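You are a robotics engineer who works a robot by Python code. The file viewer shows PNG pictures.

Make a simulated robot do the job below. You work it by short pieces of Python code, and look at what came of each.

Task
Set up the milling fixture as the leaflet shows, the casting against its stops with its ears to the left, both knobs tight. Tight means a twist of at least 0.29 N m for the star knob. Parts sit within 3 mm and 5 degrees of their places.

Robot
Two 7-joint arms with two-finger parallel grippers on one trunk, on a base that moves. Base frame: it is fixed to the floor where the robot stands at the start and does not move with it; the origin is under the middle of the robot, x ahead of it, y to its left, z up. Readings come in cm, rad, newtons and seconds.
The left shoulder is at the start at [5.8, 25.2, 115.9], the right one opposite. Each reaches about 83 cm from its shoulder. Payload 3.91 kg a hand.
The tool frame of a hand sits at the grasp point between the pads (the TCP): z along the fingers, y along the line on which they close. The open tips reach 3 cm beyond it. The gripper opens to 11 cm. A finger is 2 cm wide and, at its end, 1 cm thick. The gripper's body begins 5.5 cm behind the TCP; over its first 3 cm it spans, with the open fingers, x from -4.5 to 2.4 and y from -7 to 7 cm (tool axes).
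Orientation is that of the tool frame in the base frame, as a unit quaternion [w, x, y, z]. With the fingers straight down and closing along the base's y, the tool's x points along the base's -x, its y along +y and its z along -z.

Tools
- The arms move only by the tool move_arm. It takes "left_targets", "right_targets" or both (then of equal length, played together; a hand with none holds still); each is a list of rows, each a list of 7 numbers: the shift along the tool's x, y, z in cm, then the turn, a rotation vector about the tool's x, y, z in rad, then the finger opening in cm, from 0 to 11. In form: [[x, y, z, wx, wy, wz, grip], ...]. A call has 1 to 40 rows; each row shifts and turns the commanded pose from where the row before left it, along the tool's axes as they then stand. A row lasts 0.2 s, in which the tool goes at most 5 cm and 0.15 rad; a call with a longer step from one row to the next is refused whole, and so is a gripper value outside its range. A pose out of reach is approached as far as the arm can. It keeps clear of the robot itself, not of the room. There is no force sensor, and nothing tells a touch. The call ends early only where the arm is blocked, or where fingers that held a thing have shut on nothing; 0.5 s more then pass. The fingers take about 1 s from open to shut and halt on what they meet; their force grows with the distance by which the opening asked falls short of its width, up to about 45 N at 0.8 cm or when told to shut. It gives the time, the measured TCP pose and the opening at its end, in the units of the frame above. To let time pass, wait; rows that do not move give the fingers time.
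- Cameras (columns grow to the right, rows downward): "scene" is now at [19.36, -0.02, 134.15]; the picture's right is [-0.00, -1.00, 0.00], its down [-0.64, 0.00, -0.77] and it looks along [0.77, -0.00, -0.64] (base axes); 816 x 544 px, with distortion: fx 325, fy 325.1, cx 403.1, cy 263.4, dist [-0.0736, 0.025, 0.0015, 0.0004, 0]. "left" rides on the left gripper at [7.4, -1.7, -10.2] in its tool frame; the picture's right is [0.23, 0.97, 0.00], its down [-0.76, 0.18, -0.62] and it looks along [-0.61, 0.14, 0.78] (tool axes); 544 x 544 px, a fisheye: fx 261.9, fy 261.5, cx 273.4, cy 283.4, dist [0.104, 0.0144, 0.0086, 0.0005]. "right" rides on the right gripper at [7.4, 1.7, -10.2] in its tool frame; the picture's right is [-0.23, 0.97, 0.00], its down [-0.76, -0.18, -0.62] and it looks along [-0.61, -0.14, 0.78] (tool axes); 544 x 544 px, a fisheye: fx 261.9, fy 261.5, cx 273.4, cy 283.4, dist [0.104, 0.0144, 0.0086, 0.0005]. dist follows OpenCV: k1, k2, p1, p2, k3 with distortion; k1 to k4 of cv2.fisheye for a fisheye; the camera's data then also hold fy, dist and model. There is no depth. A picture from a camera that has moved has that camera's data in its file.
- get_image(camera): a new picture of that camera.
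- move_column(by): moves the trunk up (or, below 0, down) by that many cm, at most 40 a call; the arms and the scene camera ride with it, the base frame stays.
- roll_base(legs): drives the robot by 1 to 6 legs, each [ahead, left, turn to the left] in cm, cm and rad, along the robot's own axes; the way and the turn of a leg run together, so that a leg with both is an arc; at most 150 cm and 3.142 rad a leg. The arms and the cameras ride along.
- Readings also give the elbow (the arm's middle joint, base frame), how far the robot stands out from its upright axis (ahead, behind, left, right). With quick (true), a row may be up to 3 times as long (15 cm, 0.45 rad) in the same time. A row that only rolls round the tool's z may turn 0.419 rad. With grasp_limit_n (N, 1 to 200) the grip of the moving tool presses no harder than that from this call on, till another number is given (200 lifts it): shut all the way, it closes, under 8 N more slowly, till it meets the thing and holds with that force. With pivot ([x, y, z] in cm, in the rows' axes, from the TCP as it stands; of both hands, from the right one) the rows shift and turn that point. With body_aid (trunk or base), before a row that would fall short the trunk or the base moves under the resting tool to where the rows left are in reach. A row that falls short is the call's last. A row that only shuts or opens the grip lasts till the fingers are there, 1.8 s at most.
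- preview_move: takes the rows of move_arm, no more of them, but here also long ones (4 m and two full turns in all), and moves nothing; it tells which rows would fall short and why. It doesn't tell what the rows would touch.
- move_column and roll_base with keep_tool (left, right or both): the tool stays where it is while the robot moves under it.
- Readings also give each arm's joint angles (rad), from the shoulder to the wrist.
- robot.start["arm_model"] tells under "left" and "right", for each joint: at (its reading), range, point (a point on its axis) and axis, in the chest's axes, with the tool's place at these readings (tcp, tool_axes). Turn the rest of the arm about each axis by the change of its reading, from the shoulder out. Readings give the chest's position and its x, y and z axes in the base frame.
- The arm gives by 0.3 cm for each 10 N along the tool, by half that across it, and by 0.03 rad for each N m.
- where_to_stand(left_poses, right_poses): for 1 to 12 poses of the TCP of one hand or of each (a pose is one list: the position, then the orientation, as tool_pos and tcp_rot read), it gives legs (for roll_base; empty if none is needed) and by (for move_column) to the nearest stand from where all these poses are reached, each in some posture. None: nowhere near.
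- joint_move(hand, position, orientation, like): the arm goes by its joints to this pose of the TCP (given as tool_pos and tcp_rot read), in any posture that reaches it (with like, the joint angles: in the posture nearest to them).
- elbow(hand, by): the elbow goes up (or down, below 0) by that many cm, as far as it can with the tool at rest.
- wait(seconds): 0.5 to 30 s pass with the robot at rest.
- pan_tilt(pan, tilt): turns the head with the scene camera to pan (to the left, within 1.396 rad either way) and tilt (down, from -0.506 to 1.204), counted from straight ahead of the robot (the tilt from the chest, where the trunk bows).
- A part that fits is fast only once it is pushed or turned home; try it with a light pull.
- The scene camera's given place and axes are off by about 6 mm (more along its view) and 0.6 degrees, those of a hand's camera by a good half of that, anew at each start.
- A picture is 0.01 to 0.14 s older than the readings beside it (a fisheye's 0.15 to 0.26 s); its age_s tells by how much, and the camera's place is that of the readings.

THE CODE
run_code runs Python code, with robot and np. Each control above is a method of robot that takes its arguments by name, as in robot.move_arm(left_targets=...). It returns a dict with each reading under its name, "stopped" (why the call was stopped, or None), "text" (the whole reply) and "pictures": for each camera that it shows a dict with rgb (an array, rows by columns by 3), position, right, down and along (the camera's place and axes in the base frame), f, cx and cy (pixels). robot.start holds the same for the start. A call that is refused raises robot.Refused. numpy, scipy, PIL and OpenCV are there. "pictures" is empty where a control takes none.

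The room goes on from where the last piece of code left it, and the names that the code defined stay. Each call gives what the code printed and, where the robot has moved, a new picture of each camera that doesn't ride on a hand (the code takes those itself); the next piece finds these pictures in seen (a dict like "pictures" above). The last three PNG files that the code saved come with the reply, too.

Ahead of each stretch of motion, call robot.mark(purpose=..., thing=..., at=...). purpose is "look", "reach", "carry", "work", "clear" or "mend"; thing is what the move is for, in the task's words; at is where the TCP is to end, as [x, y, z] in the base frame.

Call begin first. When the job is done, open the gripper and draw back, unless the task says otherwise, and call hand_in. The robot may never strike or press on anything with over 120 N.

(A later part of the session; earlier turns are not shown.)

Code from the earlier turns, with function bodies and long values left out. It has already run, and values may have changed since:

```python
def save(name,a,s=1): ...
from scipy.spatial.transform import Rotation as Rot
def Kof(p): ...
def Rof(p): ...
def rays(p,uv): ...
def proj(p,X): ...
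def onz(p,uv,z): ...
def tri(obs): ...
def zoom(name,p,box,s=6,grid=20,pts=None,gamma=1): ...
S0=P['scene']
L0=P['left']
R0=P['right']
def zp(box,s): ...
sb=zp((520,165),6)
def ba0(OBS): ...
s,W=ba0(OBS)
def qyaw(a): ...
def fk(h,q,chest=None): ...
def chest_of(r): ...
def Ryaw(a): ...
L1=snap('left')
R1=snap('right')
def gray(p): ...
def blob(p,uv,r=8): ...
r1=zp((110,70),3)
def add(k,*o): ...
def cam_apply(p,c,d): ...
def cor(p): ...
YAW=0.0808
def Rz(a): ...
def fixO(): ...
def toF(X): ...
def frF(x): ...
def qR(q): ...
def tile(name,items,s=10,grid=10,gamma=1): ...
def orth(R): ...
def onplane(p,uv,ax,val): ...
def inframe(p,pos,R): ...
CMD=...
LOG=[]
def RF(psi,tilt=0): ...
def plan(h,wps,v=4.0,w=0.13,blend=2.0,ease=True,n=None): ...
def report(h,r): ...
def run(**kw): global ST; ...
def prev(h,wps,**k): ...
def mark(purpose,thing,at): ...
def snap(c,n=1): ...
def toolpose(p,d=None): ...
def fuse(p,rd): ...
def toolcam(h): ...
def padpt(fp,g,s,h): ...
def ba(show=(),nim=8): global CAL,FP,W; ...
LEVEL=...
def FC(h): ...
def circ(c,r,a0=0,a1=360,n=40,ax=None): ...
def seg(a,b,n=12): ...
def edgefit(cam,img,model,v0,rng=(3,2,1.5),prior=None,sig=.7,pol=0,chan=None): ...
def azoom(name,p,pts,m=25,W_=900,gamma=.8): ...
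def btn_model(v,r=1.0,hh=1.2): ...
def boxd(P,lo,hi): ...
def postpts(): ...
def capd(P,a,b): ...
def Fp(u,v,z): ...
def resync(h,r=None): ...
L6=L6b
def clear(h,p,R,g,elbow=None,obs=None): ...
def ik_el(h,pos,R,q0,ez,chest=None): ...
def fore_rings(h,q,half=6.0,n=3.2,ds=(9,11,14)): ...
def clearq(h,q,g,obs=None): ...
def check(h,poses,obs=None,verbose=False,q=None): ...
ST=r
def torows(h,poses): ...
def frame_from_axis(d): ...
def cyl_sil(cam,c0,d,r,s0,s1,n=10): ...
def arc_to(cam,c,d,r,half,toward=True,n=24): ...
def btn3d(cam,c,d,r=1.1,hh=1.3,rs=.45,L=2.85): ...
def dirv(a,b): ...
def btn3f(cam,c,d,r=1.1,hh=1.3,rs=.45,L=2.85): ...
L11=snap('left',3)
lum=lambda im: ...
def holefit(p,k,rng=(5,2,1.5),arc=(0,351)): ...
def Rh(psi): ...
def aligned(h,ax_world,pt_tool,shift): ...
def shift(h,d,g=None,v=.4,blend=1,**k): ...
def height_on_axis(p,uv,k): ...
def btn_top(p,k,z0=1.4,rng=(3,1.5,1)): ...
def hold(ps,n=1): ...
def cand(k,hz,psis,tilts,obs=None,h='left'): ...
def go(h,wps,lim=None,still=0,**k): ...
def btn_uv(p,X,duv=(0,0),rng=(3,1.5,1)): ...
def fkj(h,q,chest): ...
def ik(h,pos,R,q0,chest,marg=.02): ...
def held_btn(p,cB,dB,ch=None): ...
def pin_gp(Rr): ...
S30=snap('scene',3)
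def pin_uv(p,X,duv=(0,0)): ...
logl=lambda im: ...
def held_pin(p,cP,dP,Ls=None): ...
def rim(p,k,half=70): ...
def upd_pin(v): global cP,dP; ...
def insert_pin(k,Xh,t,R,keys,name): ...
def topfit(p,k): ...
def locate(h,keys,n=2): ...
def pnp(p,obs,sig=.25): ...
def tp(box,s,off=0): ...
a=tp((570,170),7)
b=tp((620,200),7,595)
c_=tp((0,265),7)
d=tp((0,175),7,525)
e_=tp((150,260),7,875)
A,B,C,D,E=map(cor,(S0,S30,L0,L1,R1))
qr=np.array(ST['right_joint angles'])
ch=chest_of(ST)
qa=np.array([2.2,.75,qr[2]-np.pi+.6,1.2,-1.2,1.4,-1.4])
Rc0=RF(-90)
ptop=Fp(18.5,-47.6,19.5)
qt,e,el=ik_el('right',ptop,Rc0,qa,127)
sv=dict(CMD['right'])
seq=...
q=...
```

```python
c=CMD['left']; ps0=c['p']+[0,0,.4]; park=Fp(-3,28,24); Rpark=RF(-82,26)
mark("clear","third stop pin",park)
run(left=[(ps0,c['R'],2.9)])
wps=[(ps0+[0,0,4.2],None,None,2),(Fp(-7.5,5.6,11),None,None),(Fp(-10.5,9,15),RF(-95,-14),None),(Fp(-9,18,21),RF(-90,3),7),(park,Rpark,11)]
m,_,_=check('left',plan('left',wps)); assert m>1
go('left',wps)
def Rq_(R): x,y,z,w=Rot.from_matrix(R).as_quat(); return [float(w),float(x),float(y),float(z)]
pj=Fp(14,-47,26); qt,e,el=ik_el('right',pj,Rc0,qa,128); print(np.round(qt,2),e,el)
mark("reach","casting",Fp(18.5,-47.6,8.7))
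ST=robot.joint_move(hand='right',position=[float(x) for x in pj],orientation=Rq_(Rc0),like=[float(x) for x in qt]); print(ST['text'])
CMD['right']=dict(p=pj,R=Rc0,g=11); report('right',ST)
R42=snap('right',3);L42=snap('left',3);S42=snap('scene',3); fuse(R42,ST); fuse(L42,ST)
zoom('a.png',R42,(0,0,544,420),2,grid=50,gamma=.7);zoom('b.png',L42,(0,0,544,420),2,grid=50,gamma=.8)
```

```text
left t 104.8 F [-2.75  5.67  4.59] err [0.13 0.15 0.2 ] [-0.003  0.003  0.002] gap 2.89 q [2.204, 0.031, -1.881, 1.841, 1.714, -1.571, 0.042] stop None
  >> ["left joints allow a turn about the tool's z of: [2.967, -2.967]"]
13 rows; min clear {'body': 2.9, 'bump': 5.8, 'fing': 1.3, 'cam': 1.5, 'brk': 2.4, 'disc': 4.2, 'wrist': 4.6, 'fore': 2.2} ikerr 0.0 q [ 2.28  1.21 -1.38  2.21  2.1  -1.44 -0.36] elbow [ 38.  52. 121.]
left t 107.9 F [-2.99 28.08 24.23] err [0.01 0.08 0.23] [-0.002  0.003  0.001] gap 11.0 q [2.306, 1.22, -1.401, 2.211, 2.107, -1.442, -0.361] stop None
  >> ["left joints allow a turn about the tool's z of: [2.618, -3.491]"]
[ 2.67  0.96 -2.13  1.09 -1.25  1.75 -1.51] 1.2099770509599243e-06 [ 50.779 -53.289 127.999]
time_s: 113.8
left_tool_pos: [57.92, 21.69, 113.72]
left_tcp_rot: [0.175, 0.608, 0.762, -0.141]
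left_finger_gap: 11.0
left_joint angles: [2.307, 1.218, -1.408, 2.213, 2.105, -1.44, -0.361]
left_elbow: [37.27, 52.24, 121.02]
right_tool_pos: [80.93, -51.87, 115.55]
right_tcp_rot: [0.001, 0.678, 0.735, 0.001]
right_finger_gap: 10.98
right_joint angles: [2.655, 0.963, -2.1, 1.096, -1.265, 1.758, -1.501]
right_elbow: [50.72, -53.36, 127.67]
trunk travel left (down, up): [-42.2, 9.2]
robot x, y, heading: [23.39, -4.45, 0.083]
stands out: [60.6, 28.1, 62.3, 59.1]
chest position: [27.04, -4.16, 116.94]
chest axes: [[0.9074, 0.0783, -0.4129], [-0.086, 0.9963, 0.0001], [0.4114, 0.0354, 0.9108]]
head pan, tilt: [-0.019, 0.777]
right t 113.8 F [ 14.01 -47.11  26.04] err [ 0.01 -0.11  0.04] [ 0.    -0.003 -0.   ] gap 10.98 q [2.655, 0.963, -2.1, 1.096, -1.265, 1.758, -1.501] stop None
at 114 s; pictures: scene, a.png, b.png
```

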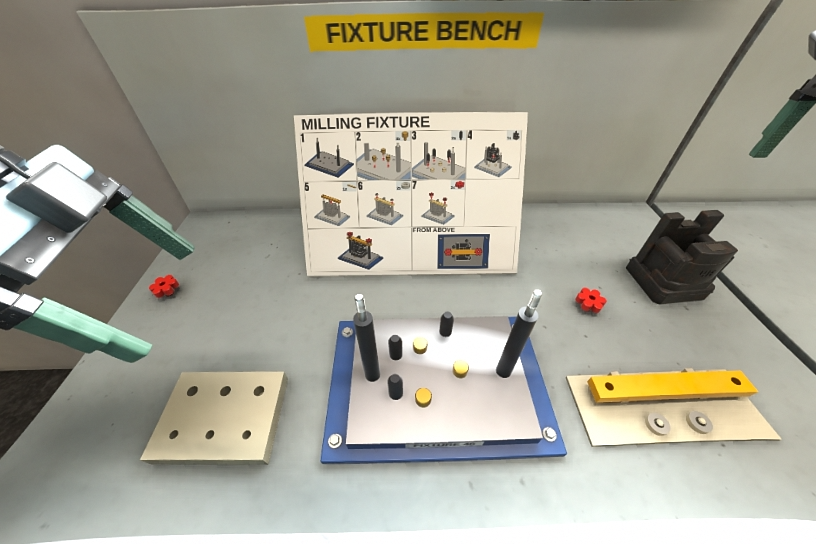

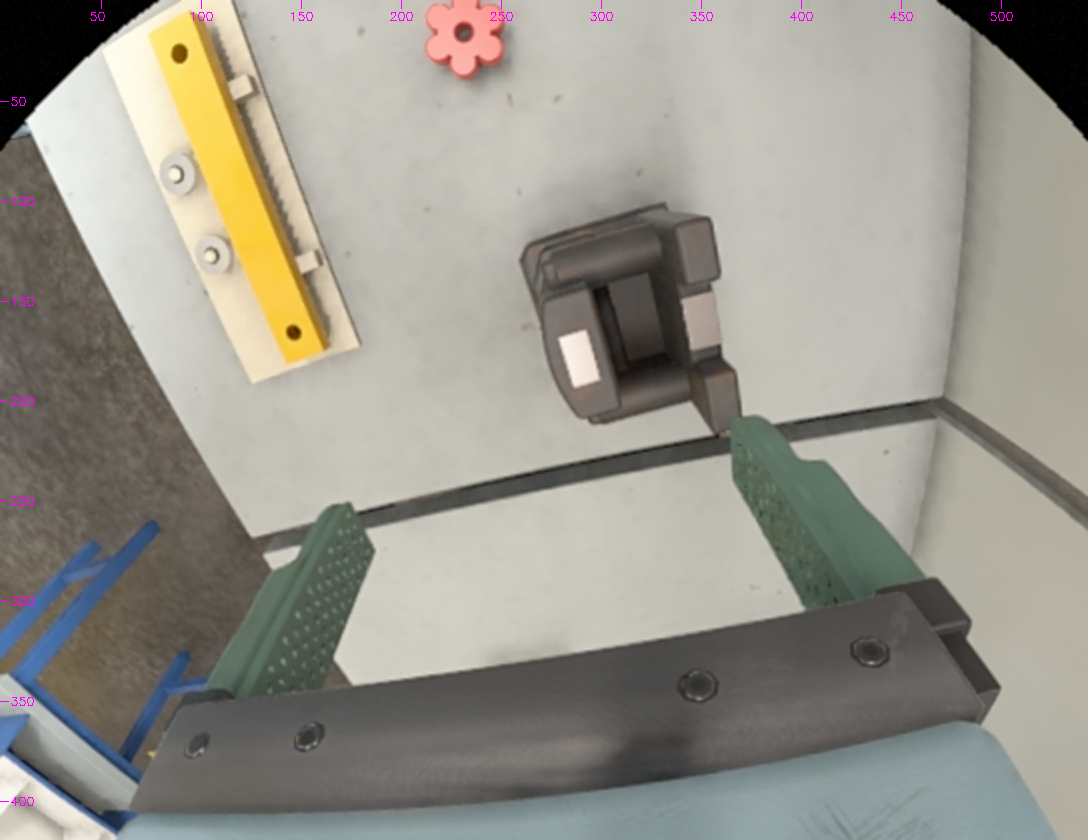

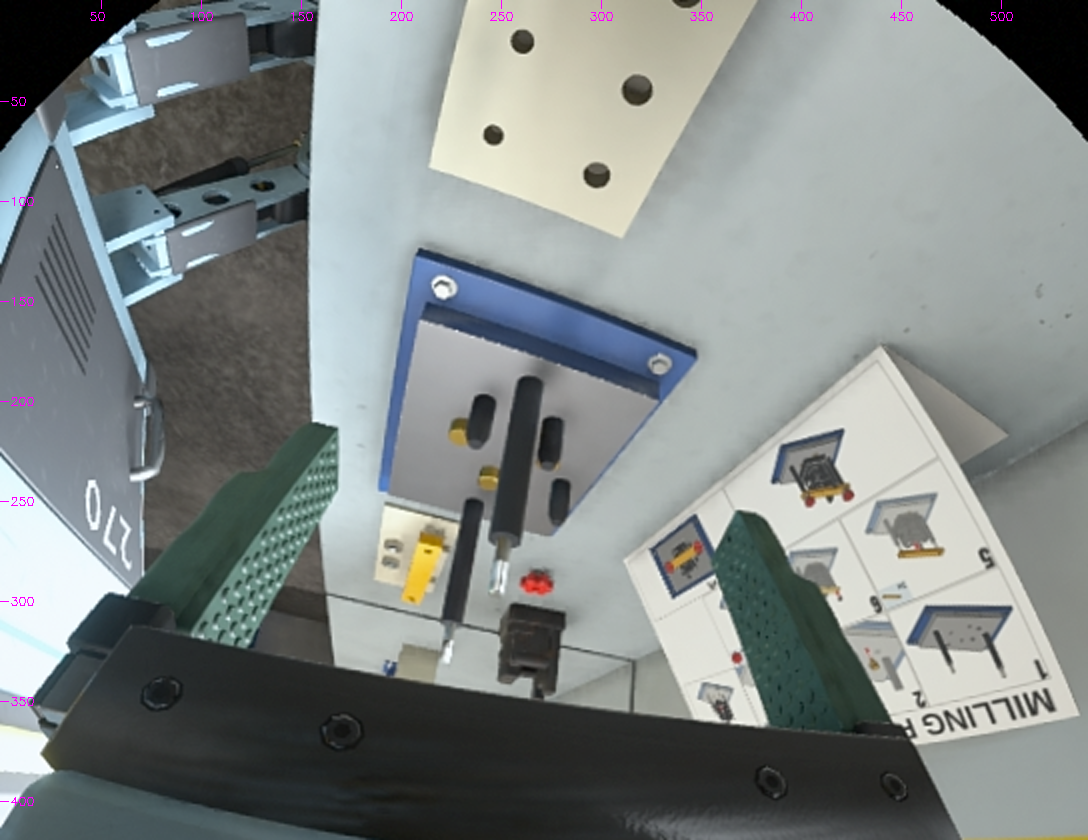

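```python
zoom('a.png',R42,(250,90,380,230),8,grid=10,gamma=.55)
zoom('b.png',S42,(620,200,750,310),9,grid=10,gamma=.5)
zoom('c.png',R42,(40,0,270,200),5,grid=10,gamma=1.2)
```

```text
at 114 s; pictures: a.png, b.png, c.png
```

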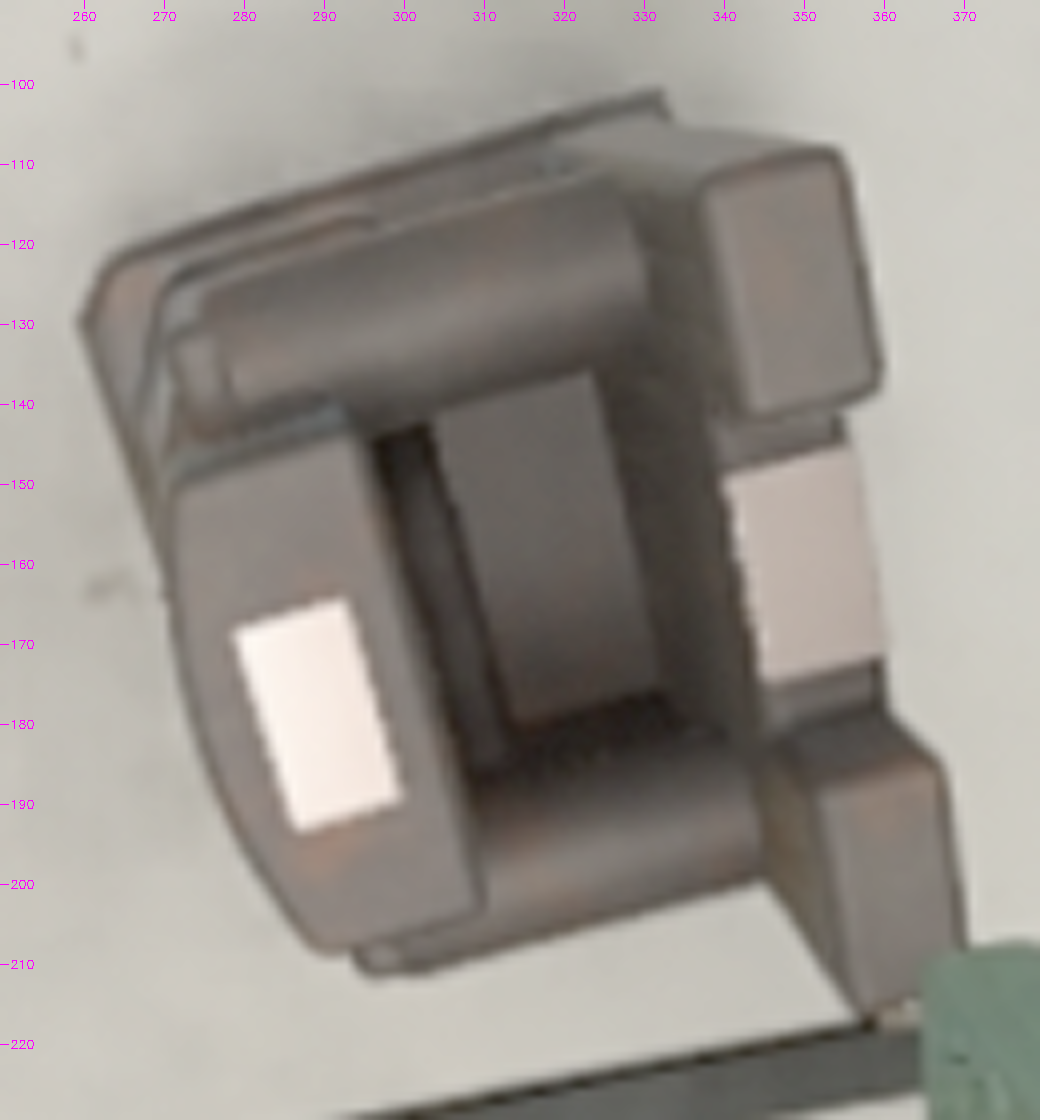

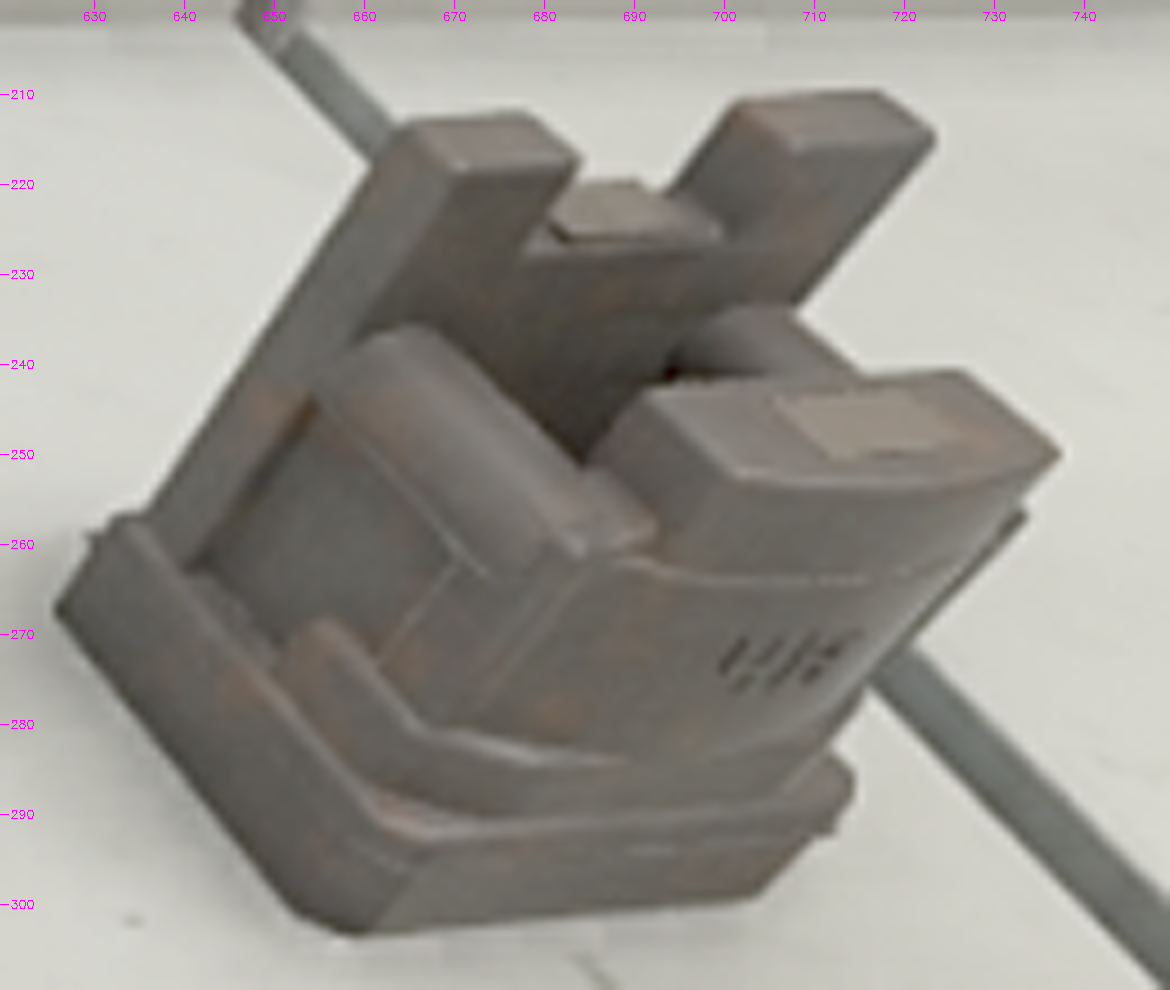

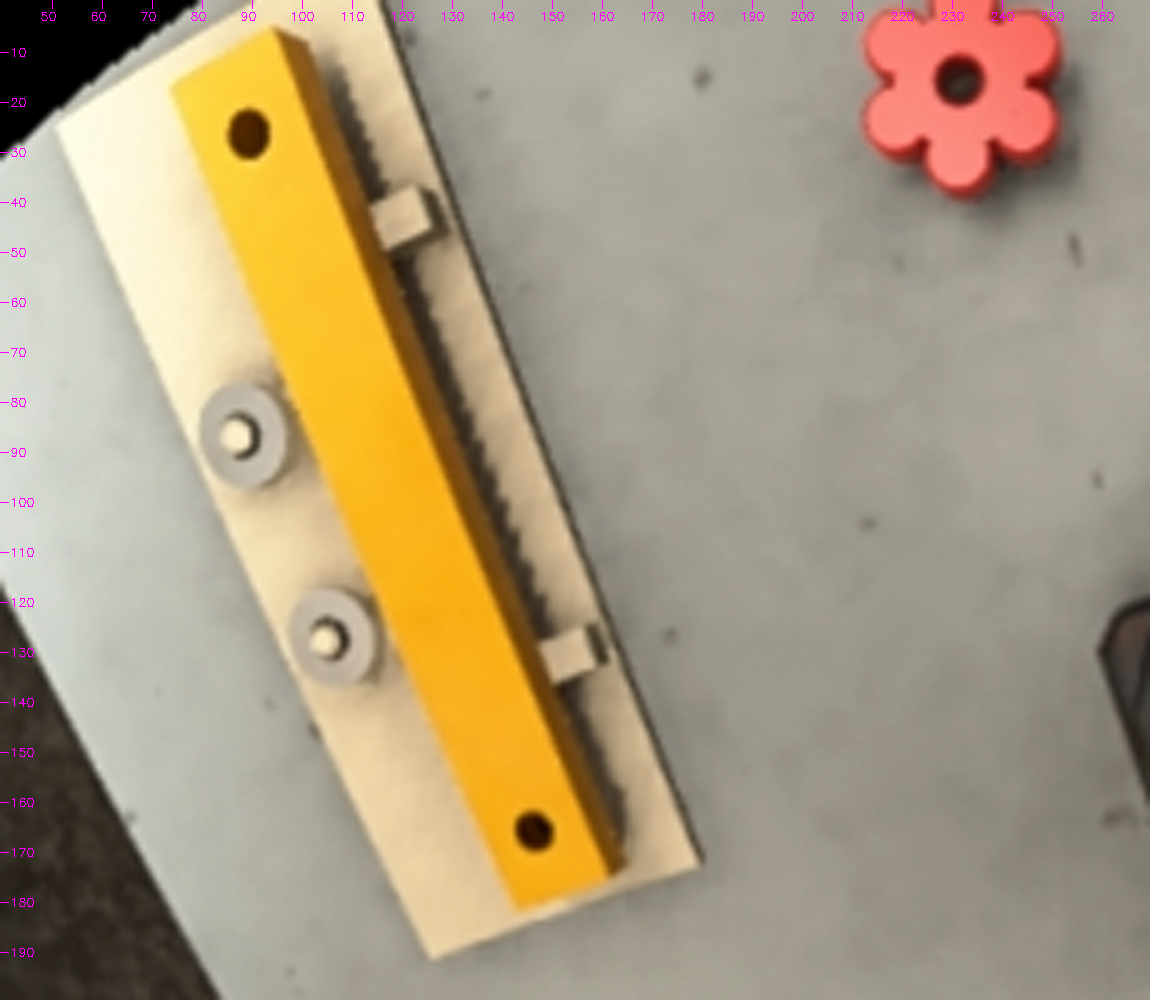

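```python
a=zp((250,90),8); b=zp((620,200),9); c_=zp((40,0),5)
for k in ('barL','barR'): add(k,(S42,blob(S42,proj(cor(S42),W[k])[0],8)[0]))
add('barL',(R42,c_(249,134)));add('barR',(R42,c_(534.5,831)));add('w1',(R42,c_(236,436)));add('w2',(R42,c_(326,641)));add('knobR',(R42,c_(959,80)));add('tFL',(R42,c_(54,123)))
add('tFR',(R42,c_(431,960)),(R1,r1(38,285)),(S0,sb(960,941)))
add('c1',(R42,a(231,628)),(S42,b(833,456)));add('c2',(R42,a(345,596)),(S42,b(772,398)));add('c3',(R42,a(404,799)),(S42,b(905,391)));add('c4',(R42,a(297,835)),(S42,b(966,447)))
add('c5',(R42,a(723,479)),(S42,b(585,237)));add('c6',(R42,a(848,443)));add('c7',(R42,a(885,654)),(S42,b(640,179)));add('c8',(R42,a(763,686)),(S42,b(700,232)))
add('eL1',(R42,a(704,180)),(S42,b(458,170)));add('eL2',(R42,a(838,150)),(S42,b(403,121)));add('eL3',(R42,a(880,385)),(S42,b(528,112)));add('eL4',(R42,a(755,422)),(S42,b(581,160)))
add('eR1',(R42,a(820,793)),(S42,b(792,150)));add('eR2',(R42,a(942,762)),(S42,b(737,100)));add('eR4',(R42,a(863,1020)),(S42,b(936,140)))
LEVEL+=[['c1','c2','c3','c4','c5','c7','c8'],['eL1','eL2','eL3','eL4','eR1','eR2','eR4'],['w1','w2'],['tFL','tFR','tBL']]
ba(['barL','barR','w1','w2','knobR','tFL','tFR','c1','c2','c3','c4','c5','c7','c8','eL1','eL2','eL3','eL4','eR1','eR2','eR4','hA','studL','studR','shL','shR'],4)
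FO=fixO(); Rc=cor(R42); Sc=cor(S42); zt=FO[2]-3.25
print('c6',toF(onz(Rc,a(848,443),W['c7'][2])))
print('boss',toF(onz(Rc,[a(172,495),a(168,620),a(195,750),a(250,870),a(315,950),a(355,432),a(485,908)],W['c1'][2]-.2)))
print('base bottom (scene)',toF(onz(Sc,[b(52,610),b(297,915),b(355,938),b(757,897)],zt)))
for dzz in (0,2.2): print('base (right)',toF(onz(Rc,[a(664,88),a(108,252),a(76,322),a(165,570)],zt+dzz)))
print(toF(tri([(Rc,a(664,92)),(Sc,b(90,535))])[0]),toF(tri([(Rc,a(82,322)),(Sc,b(425,838))])[0]))
```

```text
rms 0.7013153157889782 FP [ 0.977  2.821  0.104 -0.092 -0.104 -0.03   0.015] [0.008 0.089 0.013 0.05  0.051 0.055 0.067]
[[-0.184  0.445 -0.687 -0.007 -0.006  0.012  0.073  0.085  0.087  0.001  0.001  0.001]
 [ 0.133 -0.248  0.534 -0.002 -0.    -0.001  0.055  0.063  0.076  0.001  0.001  0.001]
 [ 0.232  0.102 -0.053  0.002  0.003  0.003  0.078  0.075  0.077  0.001  0.001  0.001]]
pads [ 0.  -0.   0.2  0.6 -0.3  0.   0.5 -1.   0.5 -0.1 -0.5 -0.3  0.3  0.6 -0.2 -0.5  1.3 -0.6 -1.3  0.8 -0.4  0.4  0.5  0.6 -0.1  0.8 -0.   0.  -0.3
 -2.1 -0.7 -0.9 -0.  -0.9  0.7  1.5]
left [-0.058 -0.127 -0.031 -0.001  0.001  0.   ]
scene [-0.018  0.042  0.003 -0.     0.     0.001]
right [ 0.014  0.013 -0.067  0.001 -0.001 -0.002]
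left [ 0.061 -0.044  0.027 -0.    -0.     0.   ]
barL [ -2.903 -24.165  -0.047] [0.3 0.1 0.3 0.1 0.1 0.1 0.1]
barR [ -2.899 -43.164  -0.045] [0.1 0.2 0.2 0.1 0.2 0.4]
w1 [ -7.545 -30.006  -1.887] [0.2 0.4 0.3 0.3]
w2 [ -7.546 -36.035  -1.89 ] [0.3 0.3 0.2 0.2]
knobR [ 13.759 -29.1    -0.817] [0.4 0.2 0.2 0.1]
tFL [ -9.702 -20.036  -2.878] [0.3 0.2 0.3 0.1]
tFR [ -9.661 -46.     -2.877] [0.1 0.3 0.1]
c1 [ 15.117 -46.316   9.083] [0.2 0.3]
c2 [ 16.627 -46.224   9.089] [0.1 0.4]
c3 [ 16.855 -49.043   9.082] [0.1 0.1]
c4 [ 15.376 -49.198   9.073] [0.2 0.5]
c5 [ 21.541 -45.712   9.088] [0.3 0.6]
c7 [ 23.43  -48.309   9.079] [0.1 0.1]
c8 [ 21.762 -48.448   9.076] [0.1 0.3]
eL1 [ 21.393 -41.937  10.918] [0.2 0.3]
eL2 [ 22.943 -41.842  10.915] [0.1 0.1]
eL3 [ 23.142 -44.525  10.922] [0.1 0.4]
eL4 [ 21.636 -44.694  10.916] [0.1 0.1]
eR1 [ 21.967 -49.354  10.908] [0.2 0.4]
eR2 [ 23.555 -49.25   10.916] [0.  0.1]
eR4 [ 22.304 -52.603  10.906] [0.3 0.6]
hA [-3.749  2.379  0.019] [0.1 0.1 0.1 0.2 0.1 0.2 0.1 0.1 0. ]
studL [ 0.012  9.472 17.778] [0.2 0.3 0.3 0.2]
studR [-0.03  -9.454 17.77 ] [0.3 1.  0.2]
shL [ 0.015  9.456 13.868] [0.6 0.6 0.1 0.5 0.5]
shR [-0.032 -9.469 13.871] [0.4 0.1 0.5]
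c6 [[ 23.196 -45.512   9.06 ]]
boss [[ 14.79  -44.524   8.865]
 [ 14.371 -46.064   8.865]
 [ 14.313 -47.83    8.865]
 [ 14.656 -49.634   8.865]
 [ 15.282 -50.977   8.865]
 [ 17.165 -44.263   8.865]
 [ 17.687 -50.876   8.865]]
base bottom (scene) [[ 23.345 -41.552  -3.25 ]
 [ 14.356 -42.331  -3.25 ]
 [ 13.713 -43.241  -3.25 ]
 [ 14.49  -52.728  -3.25 ]]
base (right) [[ 23.997 -41.51   -3.25 ]
 [ 14.193 -42.254  -3.25 ]
 [ 13.364 -43.278  -3.25 ]
 [ 13.837 -47.935  -3.25 ]]
base (right) [[ 23.549 -41.412  -1.05 ]
 [ 14.29  -42.115  -1.05 ]
 [ 13.508 -43.082  -1.05 ]
 [ 13.955 -47.48   -1.05 ]]
[ 23.531 -41.472  -1.011] [ 13.711 -42.977  -0.045]
at 114 s; pictures: none, as the robot has not moved
```

```python
cy=0.083; Rg=RF(-90+np.degrees(cy)); fc=FC('right')
gc=Fp(18.84,-47.47,5.0)-Rg@fc
mark("reach","casting",gc)
go('right',[(gc+[0,0,9],Rg,11),(gc+[0,0,5.5],None,None,2.5)],still=1)
R43=snap('right',3); fuse(R43,ST); S43=snap('scene',2)
CK=['c1','c2','c3','c4','c5','c7','c8','eL1','eL2','eL3','eL4','eR1','eR2','eR4']
zoom('a.png',R43,(130,90,430,350),4,gamma=.6,pts=proj(cor(R43),[W[k] for k in CK]))
```

```text
right t 115.3 F [ 18.93 -47.53  13.24] err [ 0.11 -0.09 -0.08] [0.003 0.003 0.002] gap 10.98 q [2.342, 0.894, -2.066, 0.949, -1.265, 1.522, -1.656] stop None
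  >> ["right joints allow a turn about the tool's z of: [4.712, -1.222]"]
at 115 s; pictures: scene, a.png
```

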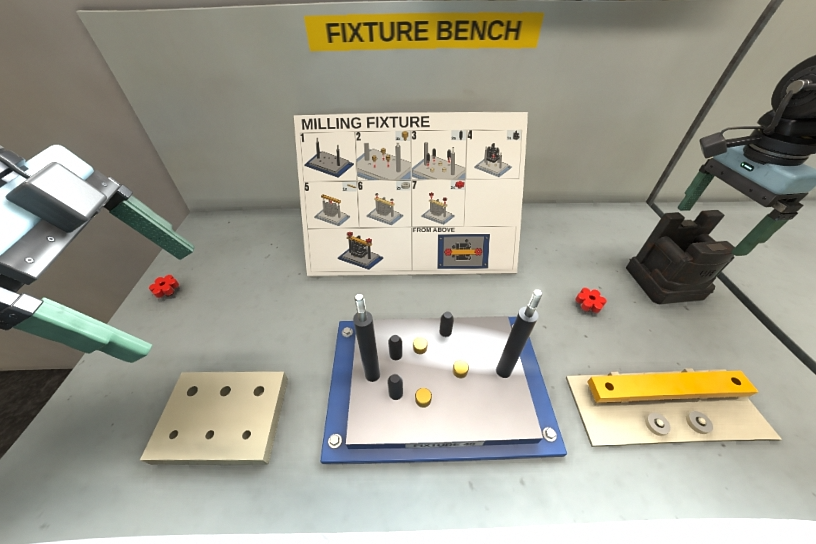

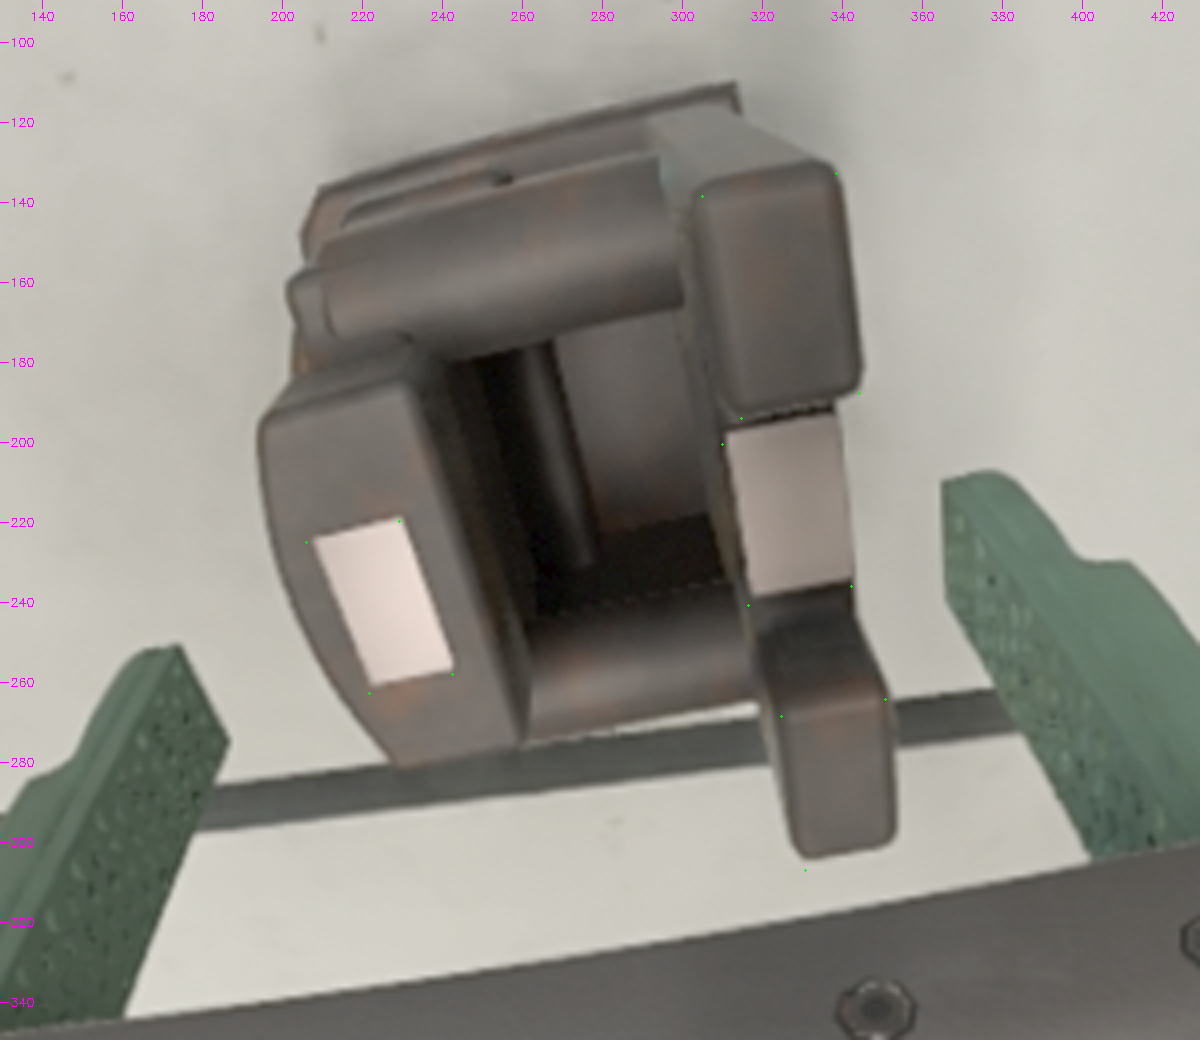

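```python
d=zp((130,90),4)
for k,uv in dict(c1=(312,538),c2=(402,516),c3=(454,668),c4=(372,687),c5=(724,433),c6=(835,412),c7=(854,579),c8=(750,597)).items(): add(k,(R43,d(*uv)))
add('cBL',(R43,d(737,81)),(R42,a(664,90)),(S42,b(90,535)))
for k in ('barR',): print(proj(cor(R43),W[k])); add(k,(R43,blob(R43,proj(cor(R43),W[k])[0],8)[0]))
LEVEL[-4].append('c6')
ba(['barR','c1','c2','c3','c4','c5','c6','c7','c8','cBL'],4); FO=fixO()
Rc=cor(R43); zt=FO[2]-3.25
def toC(X): return toF(X)@Rz(cy)
for k in ['c1','c2','c3','c4','c5','c6','c7','c8','cBL']: print(k,toC(W[k]))
print('boss',toC(onz(Rc,[d(257,435),d(268,530),d(295,610),d(335,685),d(392,765),d(410,380),d(520,735)],W['c1'][2]-.25)))
print('ears',toC(onz(Rc,[d(838,180),d(862,365),d(895,720),d(897,830),d(790,408),d(835,700)],W['eL1'][2]-.1)))
print('base edge',toC(onz(Rc,[d(737,81),d(530,128),d(320,187)],W['cBL'][2])))
t,R=toolpose(R43); print('fingers',toC(t+R@FC('right')),Rot.from_matrix(R@Rg.T).as_rotvec())
```

```text
[[ 58.881 191.353]]
rms 0.7074804747116519 FP [ 0.977  2.817  0.104 -0.09  -0.109 -0.035  0.008] [0.008 0.088 0.013 0.05  0.051 0.051 0.064]
[[-0.173  0.434 -0.683 -0.008 -0.007  0.012  0.073  0.084  0.086  0.001  0.001  0.001]
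 [ 0.127 -0.248  0.532 -0.002 -0.    -0.001  0.055  0.062  0.076  0.001  0.001  0.001]
 [ 0.228  0.112 -0.054  0.002  0.003  0.003  0.075  0.074  0.075  0.001  0.001  0.001]]
pads [-0.  -0.1  0.1  0.6 -0.2  0.1  0.5 -1.   0.5 -0.1 -0.5 -0.3  0.3  0.6 -0.2 -0.5  1.3 -0.6 -1.3  0.8 -0.4  0.4  0.6  0.6 -0.1  0.8 -0.1 -0.  -0.3
 -2.1 -0.8 -0.9 -0.1 -0.9  0.7  1.5]
scene [-0.02   0.04   0.004 -0.     0.     0.001]
right [ 0.027  0.04  -0.131  0.001 -0.001 -0.   ]
right [-0.012 -0.032  0.05  -0.    -0.    -0.002]
left [ 0.059 -0.043  0.027 -0.    -0.     0.   ]
barR [ -2.861 -43.207  -0.104] [0.1 0.2 0.3 0.1 0.2 0.7 0.3]
c1 [ 15.165 -46.313   9.044] [0.5 0.2 0.2]
c2 [ 16.65  -46.196   9.053] [0.2 0.4 0.1]
c3 [ 16.864 -48.999   9.049] [0.2 0.1 0.1]
c4 [ 15.4   -49.161   9.037] [0.2 0.4 0. ]
c5 [ 21.56  -45.625   9.049] [0.2 0.9 0.3]
c6 [ 23.197 -45.474   9.045] [0.1 0. ]
c7 [ 23.449 -48.266   9.043] [0.  0.1 0. ]
c8 [ 21.777 -48.389   9.039] [0.2 0.3 0.1]
cBL [ 23.486 -41.357  -0.953] [0.3 0.4 0.1]
c1 [ 11.269 -47.41    9.051]
c2 [ 12.759 -47.416   9.06 ]
c3 [ 12.74  -50.228   9.056]
c4 [ 11.268 -50.268   9.044]
c5 [ 17.7   -47.255   9.056]
c6 [ 19.343 -47.24    9.052]
c7 [ 19.364 -50.043   9.05 ]
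c8 [ 17.687 -50.027   9.046]
cBL [ 19.973 -43.161  -0.946]
boss [[ 10.974 -45.692   8.801]
 [ 10.549 -47.205   8.801]
 [ 10.436 -48.667   8.801]
 [ 10.561 -50.218   8.801]
 [ 10.953 -52.093   8.801]
 [ 13.463 -45.498   8.801]
 [ 13.383 -51.981   8.801]]
ears [[ 19.419 -43.745  10.793]
 [ 19.447 -46.03   10.793]
 [ 19.507 -51.626  10.793]
 [ 19.45  -53.921  10.793]
 [ 18.474 -46.416  10.793]
 [ 18.611 -51.045  10.793]]
base edge [[ 19.965 -43.141  -0.946]
 [ 15.46  -43.158  -0.946]
 [ 10.671 -43.172  -0.946]]
fingers [ 14.841 -48.903  10.531] [0.004 0.003 0.   ]
at 115 s; pictures: none, as the robot has not moved
```

```python
c=CMD['right']; gc=c['p']+Rz(YAW+cy)@[.10,.07,-5.53]
mark("reach","casting",gc)
run(right=plan('right',[(gc+[0,0,4],None,None),(gc,None,None)],v=2,blend=1.5)+[(gc,c['R'],11),(gc,c['R'],0)],grasp_limit_n=200)
R44=snap('right',2); fuse(R44,ST)
mark("carry","casting",Fp(0.3,0,12.5))
go('right',[(gc+[0,0,3],None,None)],v=1.3,blend=1.5)
R45=snap('right',2); fuse(R45,ST); S45=snap('scene',2)
tile('a.png',[(p_,(140,80,420,370),proj(cor(R44),[W[k] for k in CK[:7]+['c6','cBL']])) for p_ in (R44,R45)],3,grid=20,gamma=.6)
```

```text
right t 117.7 F [ 18.95 -47.4    7.91] err [ 0.03 -0.03  0.11] [0.004 0.002 0.002] gap 9.07 q [2.265, 0.897, -2.114, 0.97, -1.239, 1.401, -1.653] stop None
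  >> ["right joints allow a turn about the tool's z of: [4.712, -1.222]"]
right t 119.0 F [ 18.8  -47.71   9.06] err [-0.11 -0.34 -1.74] [0.006 0.    0.   ] gap 9.07 q [2.297, 0.911, -2.105, 0.99, -1.253, 1.431, -1.642] stop None
  >> ["right joints allow a turn about the tool's z of: [4.712, -1.222]"]
at 119 s; pictures: scene, a.png
```

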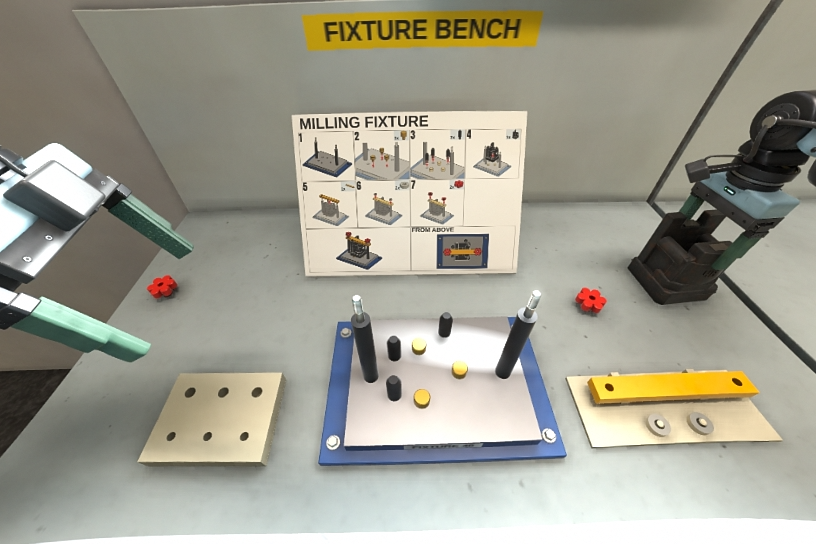

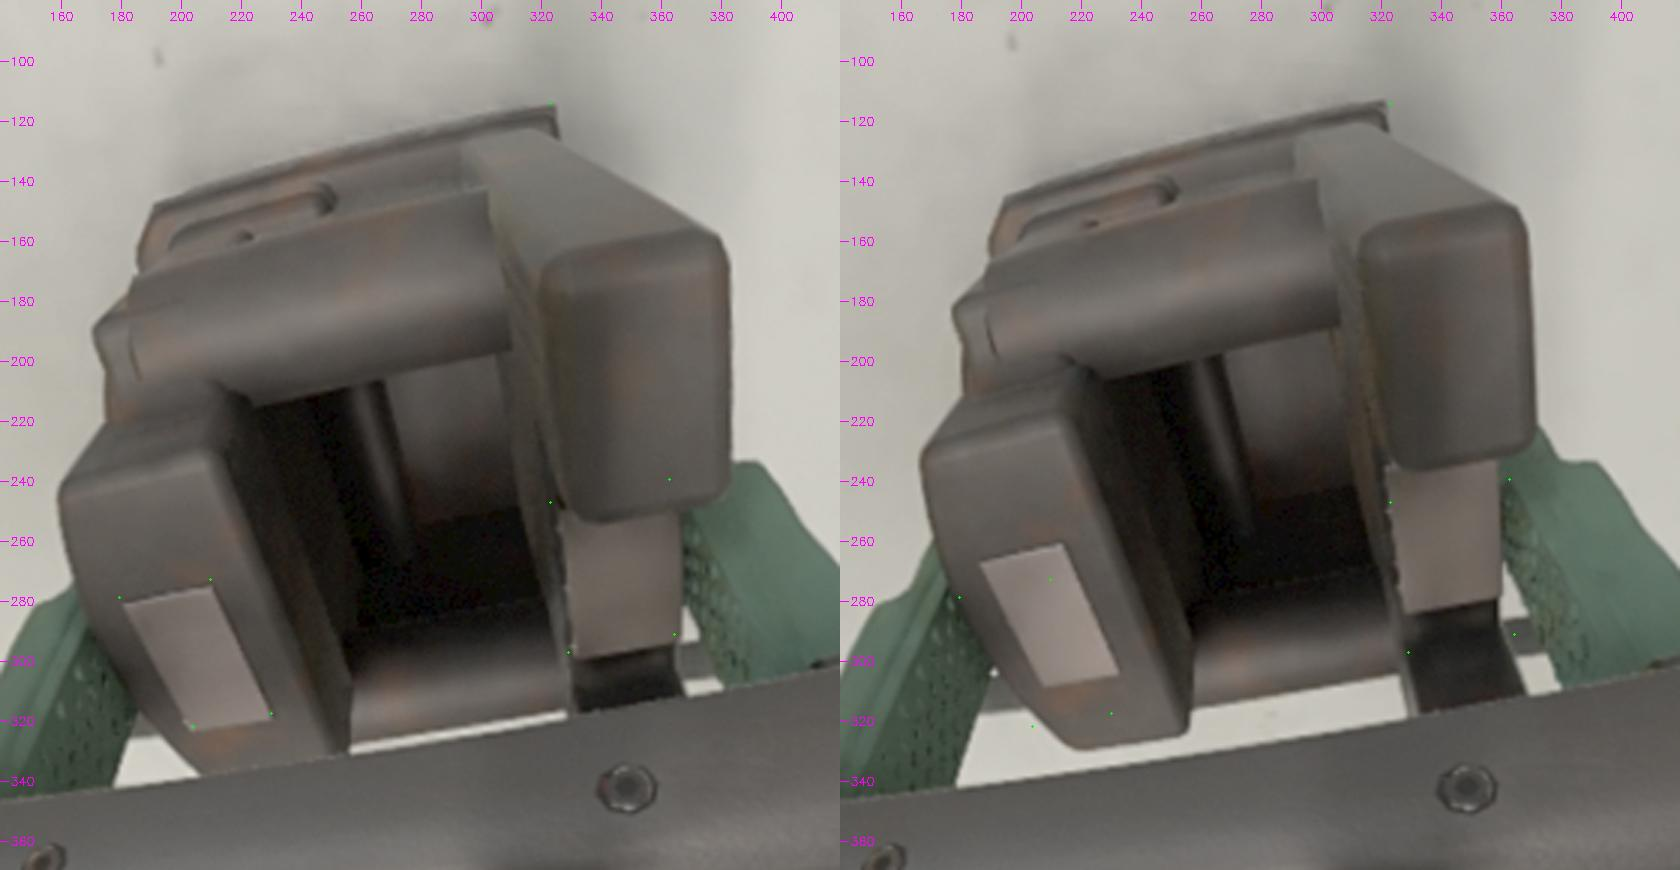

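```python
for l in LOG[-3:]:
    r=l[1]; print(r['time_s'],r['robot x, y, heading'],r['chest position'],r['chest axes'],r['trunk travel left (down, up)'],r['left_tool_pos'],r['left_joint angles'],r['right_elbow'])
print(LOG[-1][1]['text'])
r1_,r2_=LOG[-2][1],LOG[-1][1]
print('chest rot',Rot.from_matrix(orth(chest_of(r2_)[1])@orth(chest_of(r1_)[1]).T).as_rotvec())
qf,_=ik('right',fk('right',r1_['right_joint angles'],chest_of(r1_))[0]+[0,0,3],orth(fk('right',r1_['right_joint angles'],chest_of(r1_))[1]),np.array(r1_['right_joint angles']),chest_of(r1_))
print('dq',np.array(r2_['right_joint angles'])-qf,'Jz',fkj('right',qf,chest_of(r1_))[2][2])
la_=[x for x in LOG if x[1]['time_s']==29.2][0][1]; lb_=[x for x in LOG if x[1]['time_s']==32.4][0][1]
qf,_=ik('left',fk('left',la_['left_joint angles'],chest_of(la_))[0]+[0,0,-1.1],orth(fk('left',la_['left_joint angles'],chest_of(la_))[1]),np.array(la_['left_joint angles']),chest_of(la_))
print('dq',np.array(lb_['left_joint angles'])-qf,'Jz',fkj('left',qf,chest_of(la_))[2][2],'chest rot',Rot.from_matrix(orth(chest_of(lb_)[1])@orth(chest_of(la_)[1]).T).as_rotvec())
R46=snap('right',2); S46=snap('scene',3); print(np.abs(R46['rgb'].astype(int)-R45['rgb']).mean())
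tile('a.png',[(S43,(615,180,765,320)),(S46,(615,180,765,320))],5,gamma=.5)
L46=snap('left',3)
tile('b.png',[(L42,(235,275,305,355)),(L46,(235,275,305,355))],9,gamma=.5)
```

```text
115.3 [23.39, -4.45, 0.083] [27.05, -4.15, 116.94] [[0.9073, 0.0783, -0.413], [-0.086, 0.9963, 0.0], [0.4115, 0.0355, 0.9107]] [-42.2, 9.2] [57.93, 21.7, 113.73] [2.307, 1.218, -1.408, 2.213, 2.105, -1.44, -0.361] [54.75, -51.57, 122.63]
117.7 [23.39, -4.45, 0.083] [27.06, -4.15, 116.92] [[0.9071, 0.0782, -0.4135], [-0.0859, 0.9963, 0.0], [0.412, 0.0355, 0.9105]] [-42.2, 9.2] [57.94, 21.69, 113.72] [2.309, 1.218, -1.408, 2.213, 2.105, -1.44, -0.36] [55.23, -51.6, 121.08]
119.0 [23.39, -4.45, 0.083] [27.33, -4.52, 116.87] [[0.906, 0.0788, -0.4159], [-0.0856, 0.9963, 0.0023], [0.4145, 0.0336, 0.9094]] [-42.2, 9.2] [58.25, 21.47, 113.7] [2.311, 1.218, -1.407, 2.211, 2.107, -1.442, -0.36] [54.87, -51.87, 121.19]
time_s: 119.0
left_tool_pos: [58.25, 21.47, 113.7]
left_tcp_rot: [0.174, 0.608, 0.762, -0.141]
left_finger_gap: 11.0
left_joint angles: [2.311, 1.218, -1.407, 2.211, 2.107, -1.442, -0.36]
left_elbow: [37.35, 52.23, 121.11]
right_tool_pos: [85.75, -52.08, 98.58]
right_tcp_rot: [-0.002, 0.647, 0.763, 0.002]
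right_finger_gap: 9.07
right_joint angles: [2.297, 0.911, -2.105, 0.99, -1.253, 1.431, -1.642]
right_elbow: [54.87, -51.87, 121.19]
right joints allow a turn about the tool's z of: [4.712, -1.222]
trunk travel left (down, up): [-42.2, 9.2]
robot x, y, heading: [23.39, -4.45, 0.083]
stands out: [64.6, 28.0, 62.0, 58.9]
chest position: [27.33, -4.52, 116.87]
chest axes: [[0.906, 0.0788, -0.4159], [-0.0856, 0.9963, 0.0023], [0.4145, 0.0336, 0.9094]]
head pan, tilt: [-0.019, 0.777]
chest rot [ 0.002  0.003 -0.   ]
dq [-0.021  0.017  0.005  0.027 -0.013 -0.029  0.013] Jz [ 52.735  -8.584  24.916 -10.144   0.058   0.056   0.   ]
dq [ 0.014  0.006  0.013  0.009 -0.001 -0.012  0.006] Jz [ 33.151  11.35   29.403 -10.036  -5.968  -0.781   0.002] chest rot [-0.    -0.003  0.   ]
2.59393585099481
at 119 s; pictures: a.png, b.png
```

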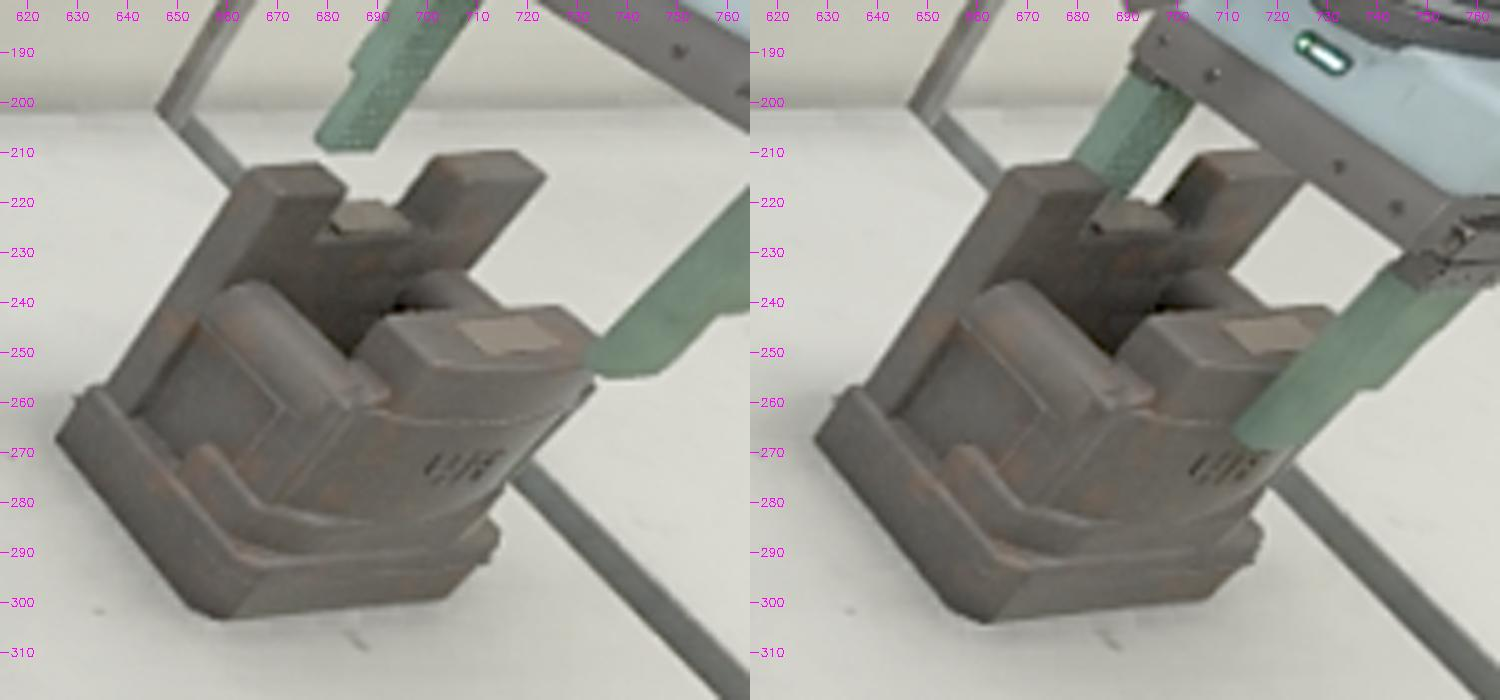

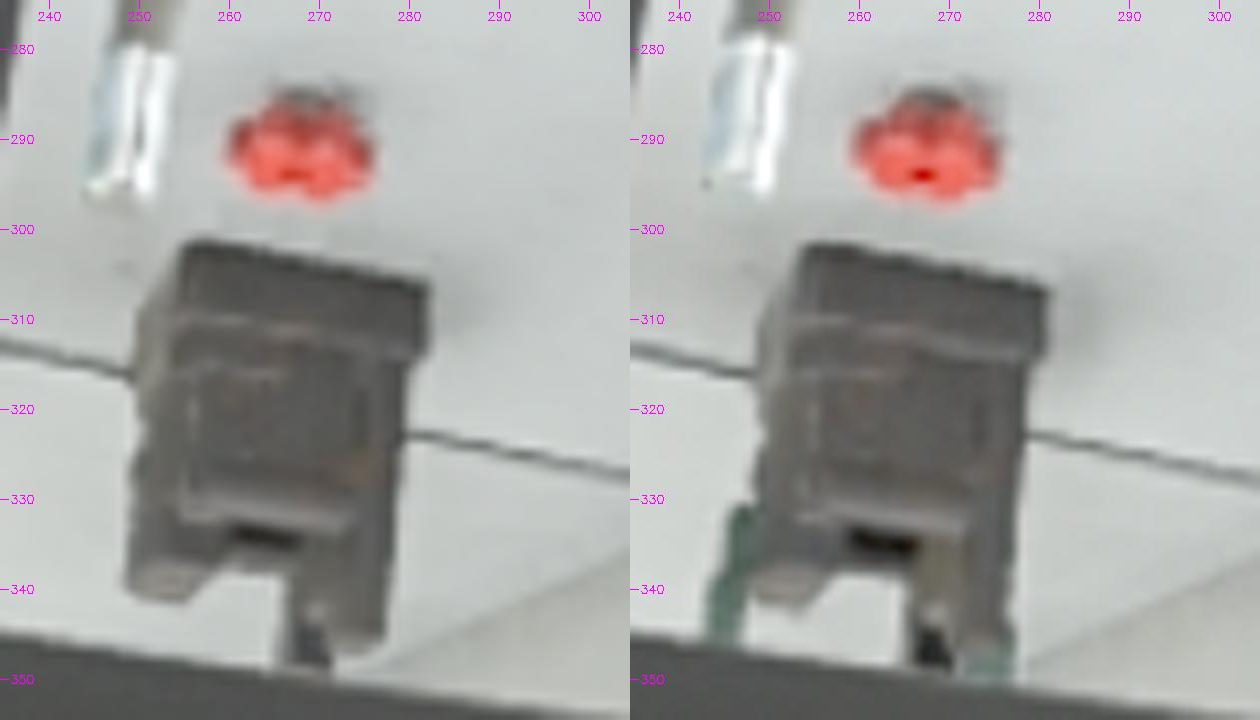

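```python
A=cor(S0); C=cor(L0); E=cor(R0)
print('table feet',toF(onz(A,[(272,521),(580,487),(611,485)],0)))
print('table feet L0',toF(onz(C,[(132,132),(110,129),(343,153)],0)),toF(onz(E,[(210,176),(187,184)],0)))
print('robot feet (start)',onz(C,[(293,60),(242,49)],0),onz(E,[(291,52),(345,41)],0), onz(C,[(303,54),(225,35)],8))
z2=zp((0,0),2); G=cor(L42); H=cor(S42)
for nm,o in (('TL',[(H,(293,113)),(A,(317,117)),(G,z2(1079,714))]),('TR',[(H,(528,111)),(A,(491,112))]),('BL',[(H,(306,276)),(A,(327,243)),(G,z2(881,346))]),('BR',[(H,(517,273)),(G,z2(624,560))])): print(nm,toF(tri(o)[0]))
print('chest handle/knee',toF(tri([(G,z2(145,480)),(cor(L6),z2(0,262))])[0]))
LEAN=22
Cpos=Fp(*(Rz(cy)@[14.95,-48.83,-3.25])); CR=Rz(YAW+cy)
def hand_on_casting(h,b0=2.0,z0=7.6,lean=LEAN):
    s=1 if h=='left' else -1; R=Rz(-YAW)@RF(-90*s,lean); return np.array([0,s*b0,z0])-R@FC(h),R
HG={h:hand_on_casting(h) for h in ('left','right')}
poses={h:[list(map(float,Cpos+CR@HG[h][0]+[0,0,z]))+Rq_(CR@HG[h][1]) for z in (0,9)] for h in HG}
print(robot.where_to_stand(left_poses=poses['left'],right_poses=poses['right'])['text'])
zoom('a.png',S0,(480,340,816,544),4,gamma=.5)
```

```text
table feet [[-15.01   53.84  -89.524]
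 [-14.85  -54.799 -89.524]
 [-15.488 -66.314 -89.524]]
table feet L0 [[-11.607 -53.484 -89.524]
 [-12.865 -66.018 -89.524]
 [-13.896  55.154 -89.524]] [[-13.254 -54.942 -89.524]
 [-13.707 -67.917 -89.524]]
robot feet (start) [[  9.866  12.097   0.   ]
 [ 10.273 -10.966   0.   ]] [[ 10.075 -11.473   0.   ]
 [  9.675  11.72    0.   ]] [[  7.497  15.264   8.   ]
 [  7.089 -17.897   8.   ]]
TL [37.785 23.699 23.258]
TR [ 39.425 -19.135  22.467]
BL [22.497 23.933 -2.737]
BR [ 22.07  -18.036  -2.921]
chest handle/knee [-14.393  20.803  20.017]
legs: [[7.5, -30.0, 0.0], [0.0, 0.0, -0.262]]
by: -10.0
at 119 s; pictures: scene, a.png
```

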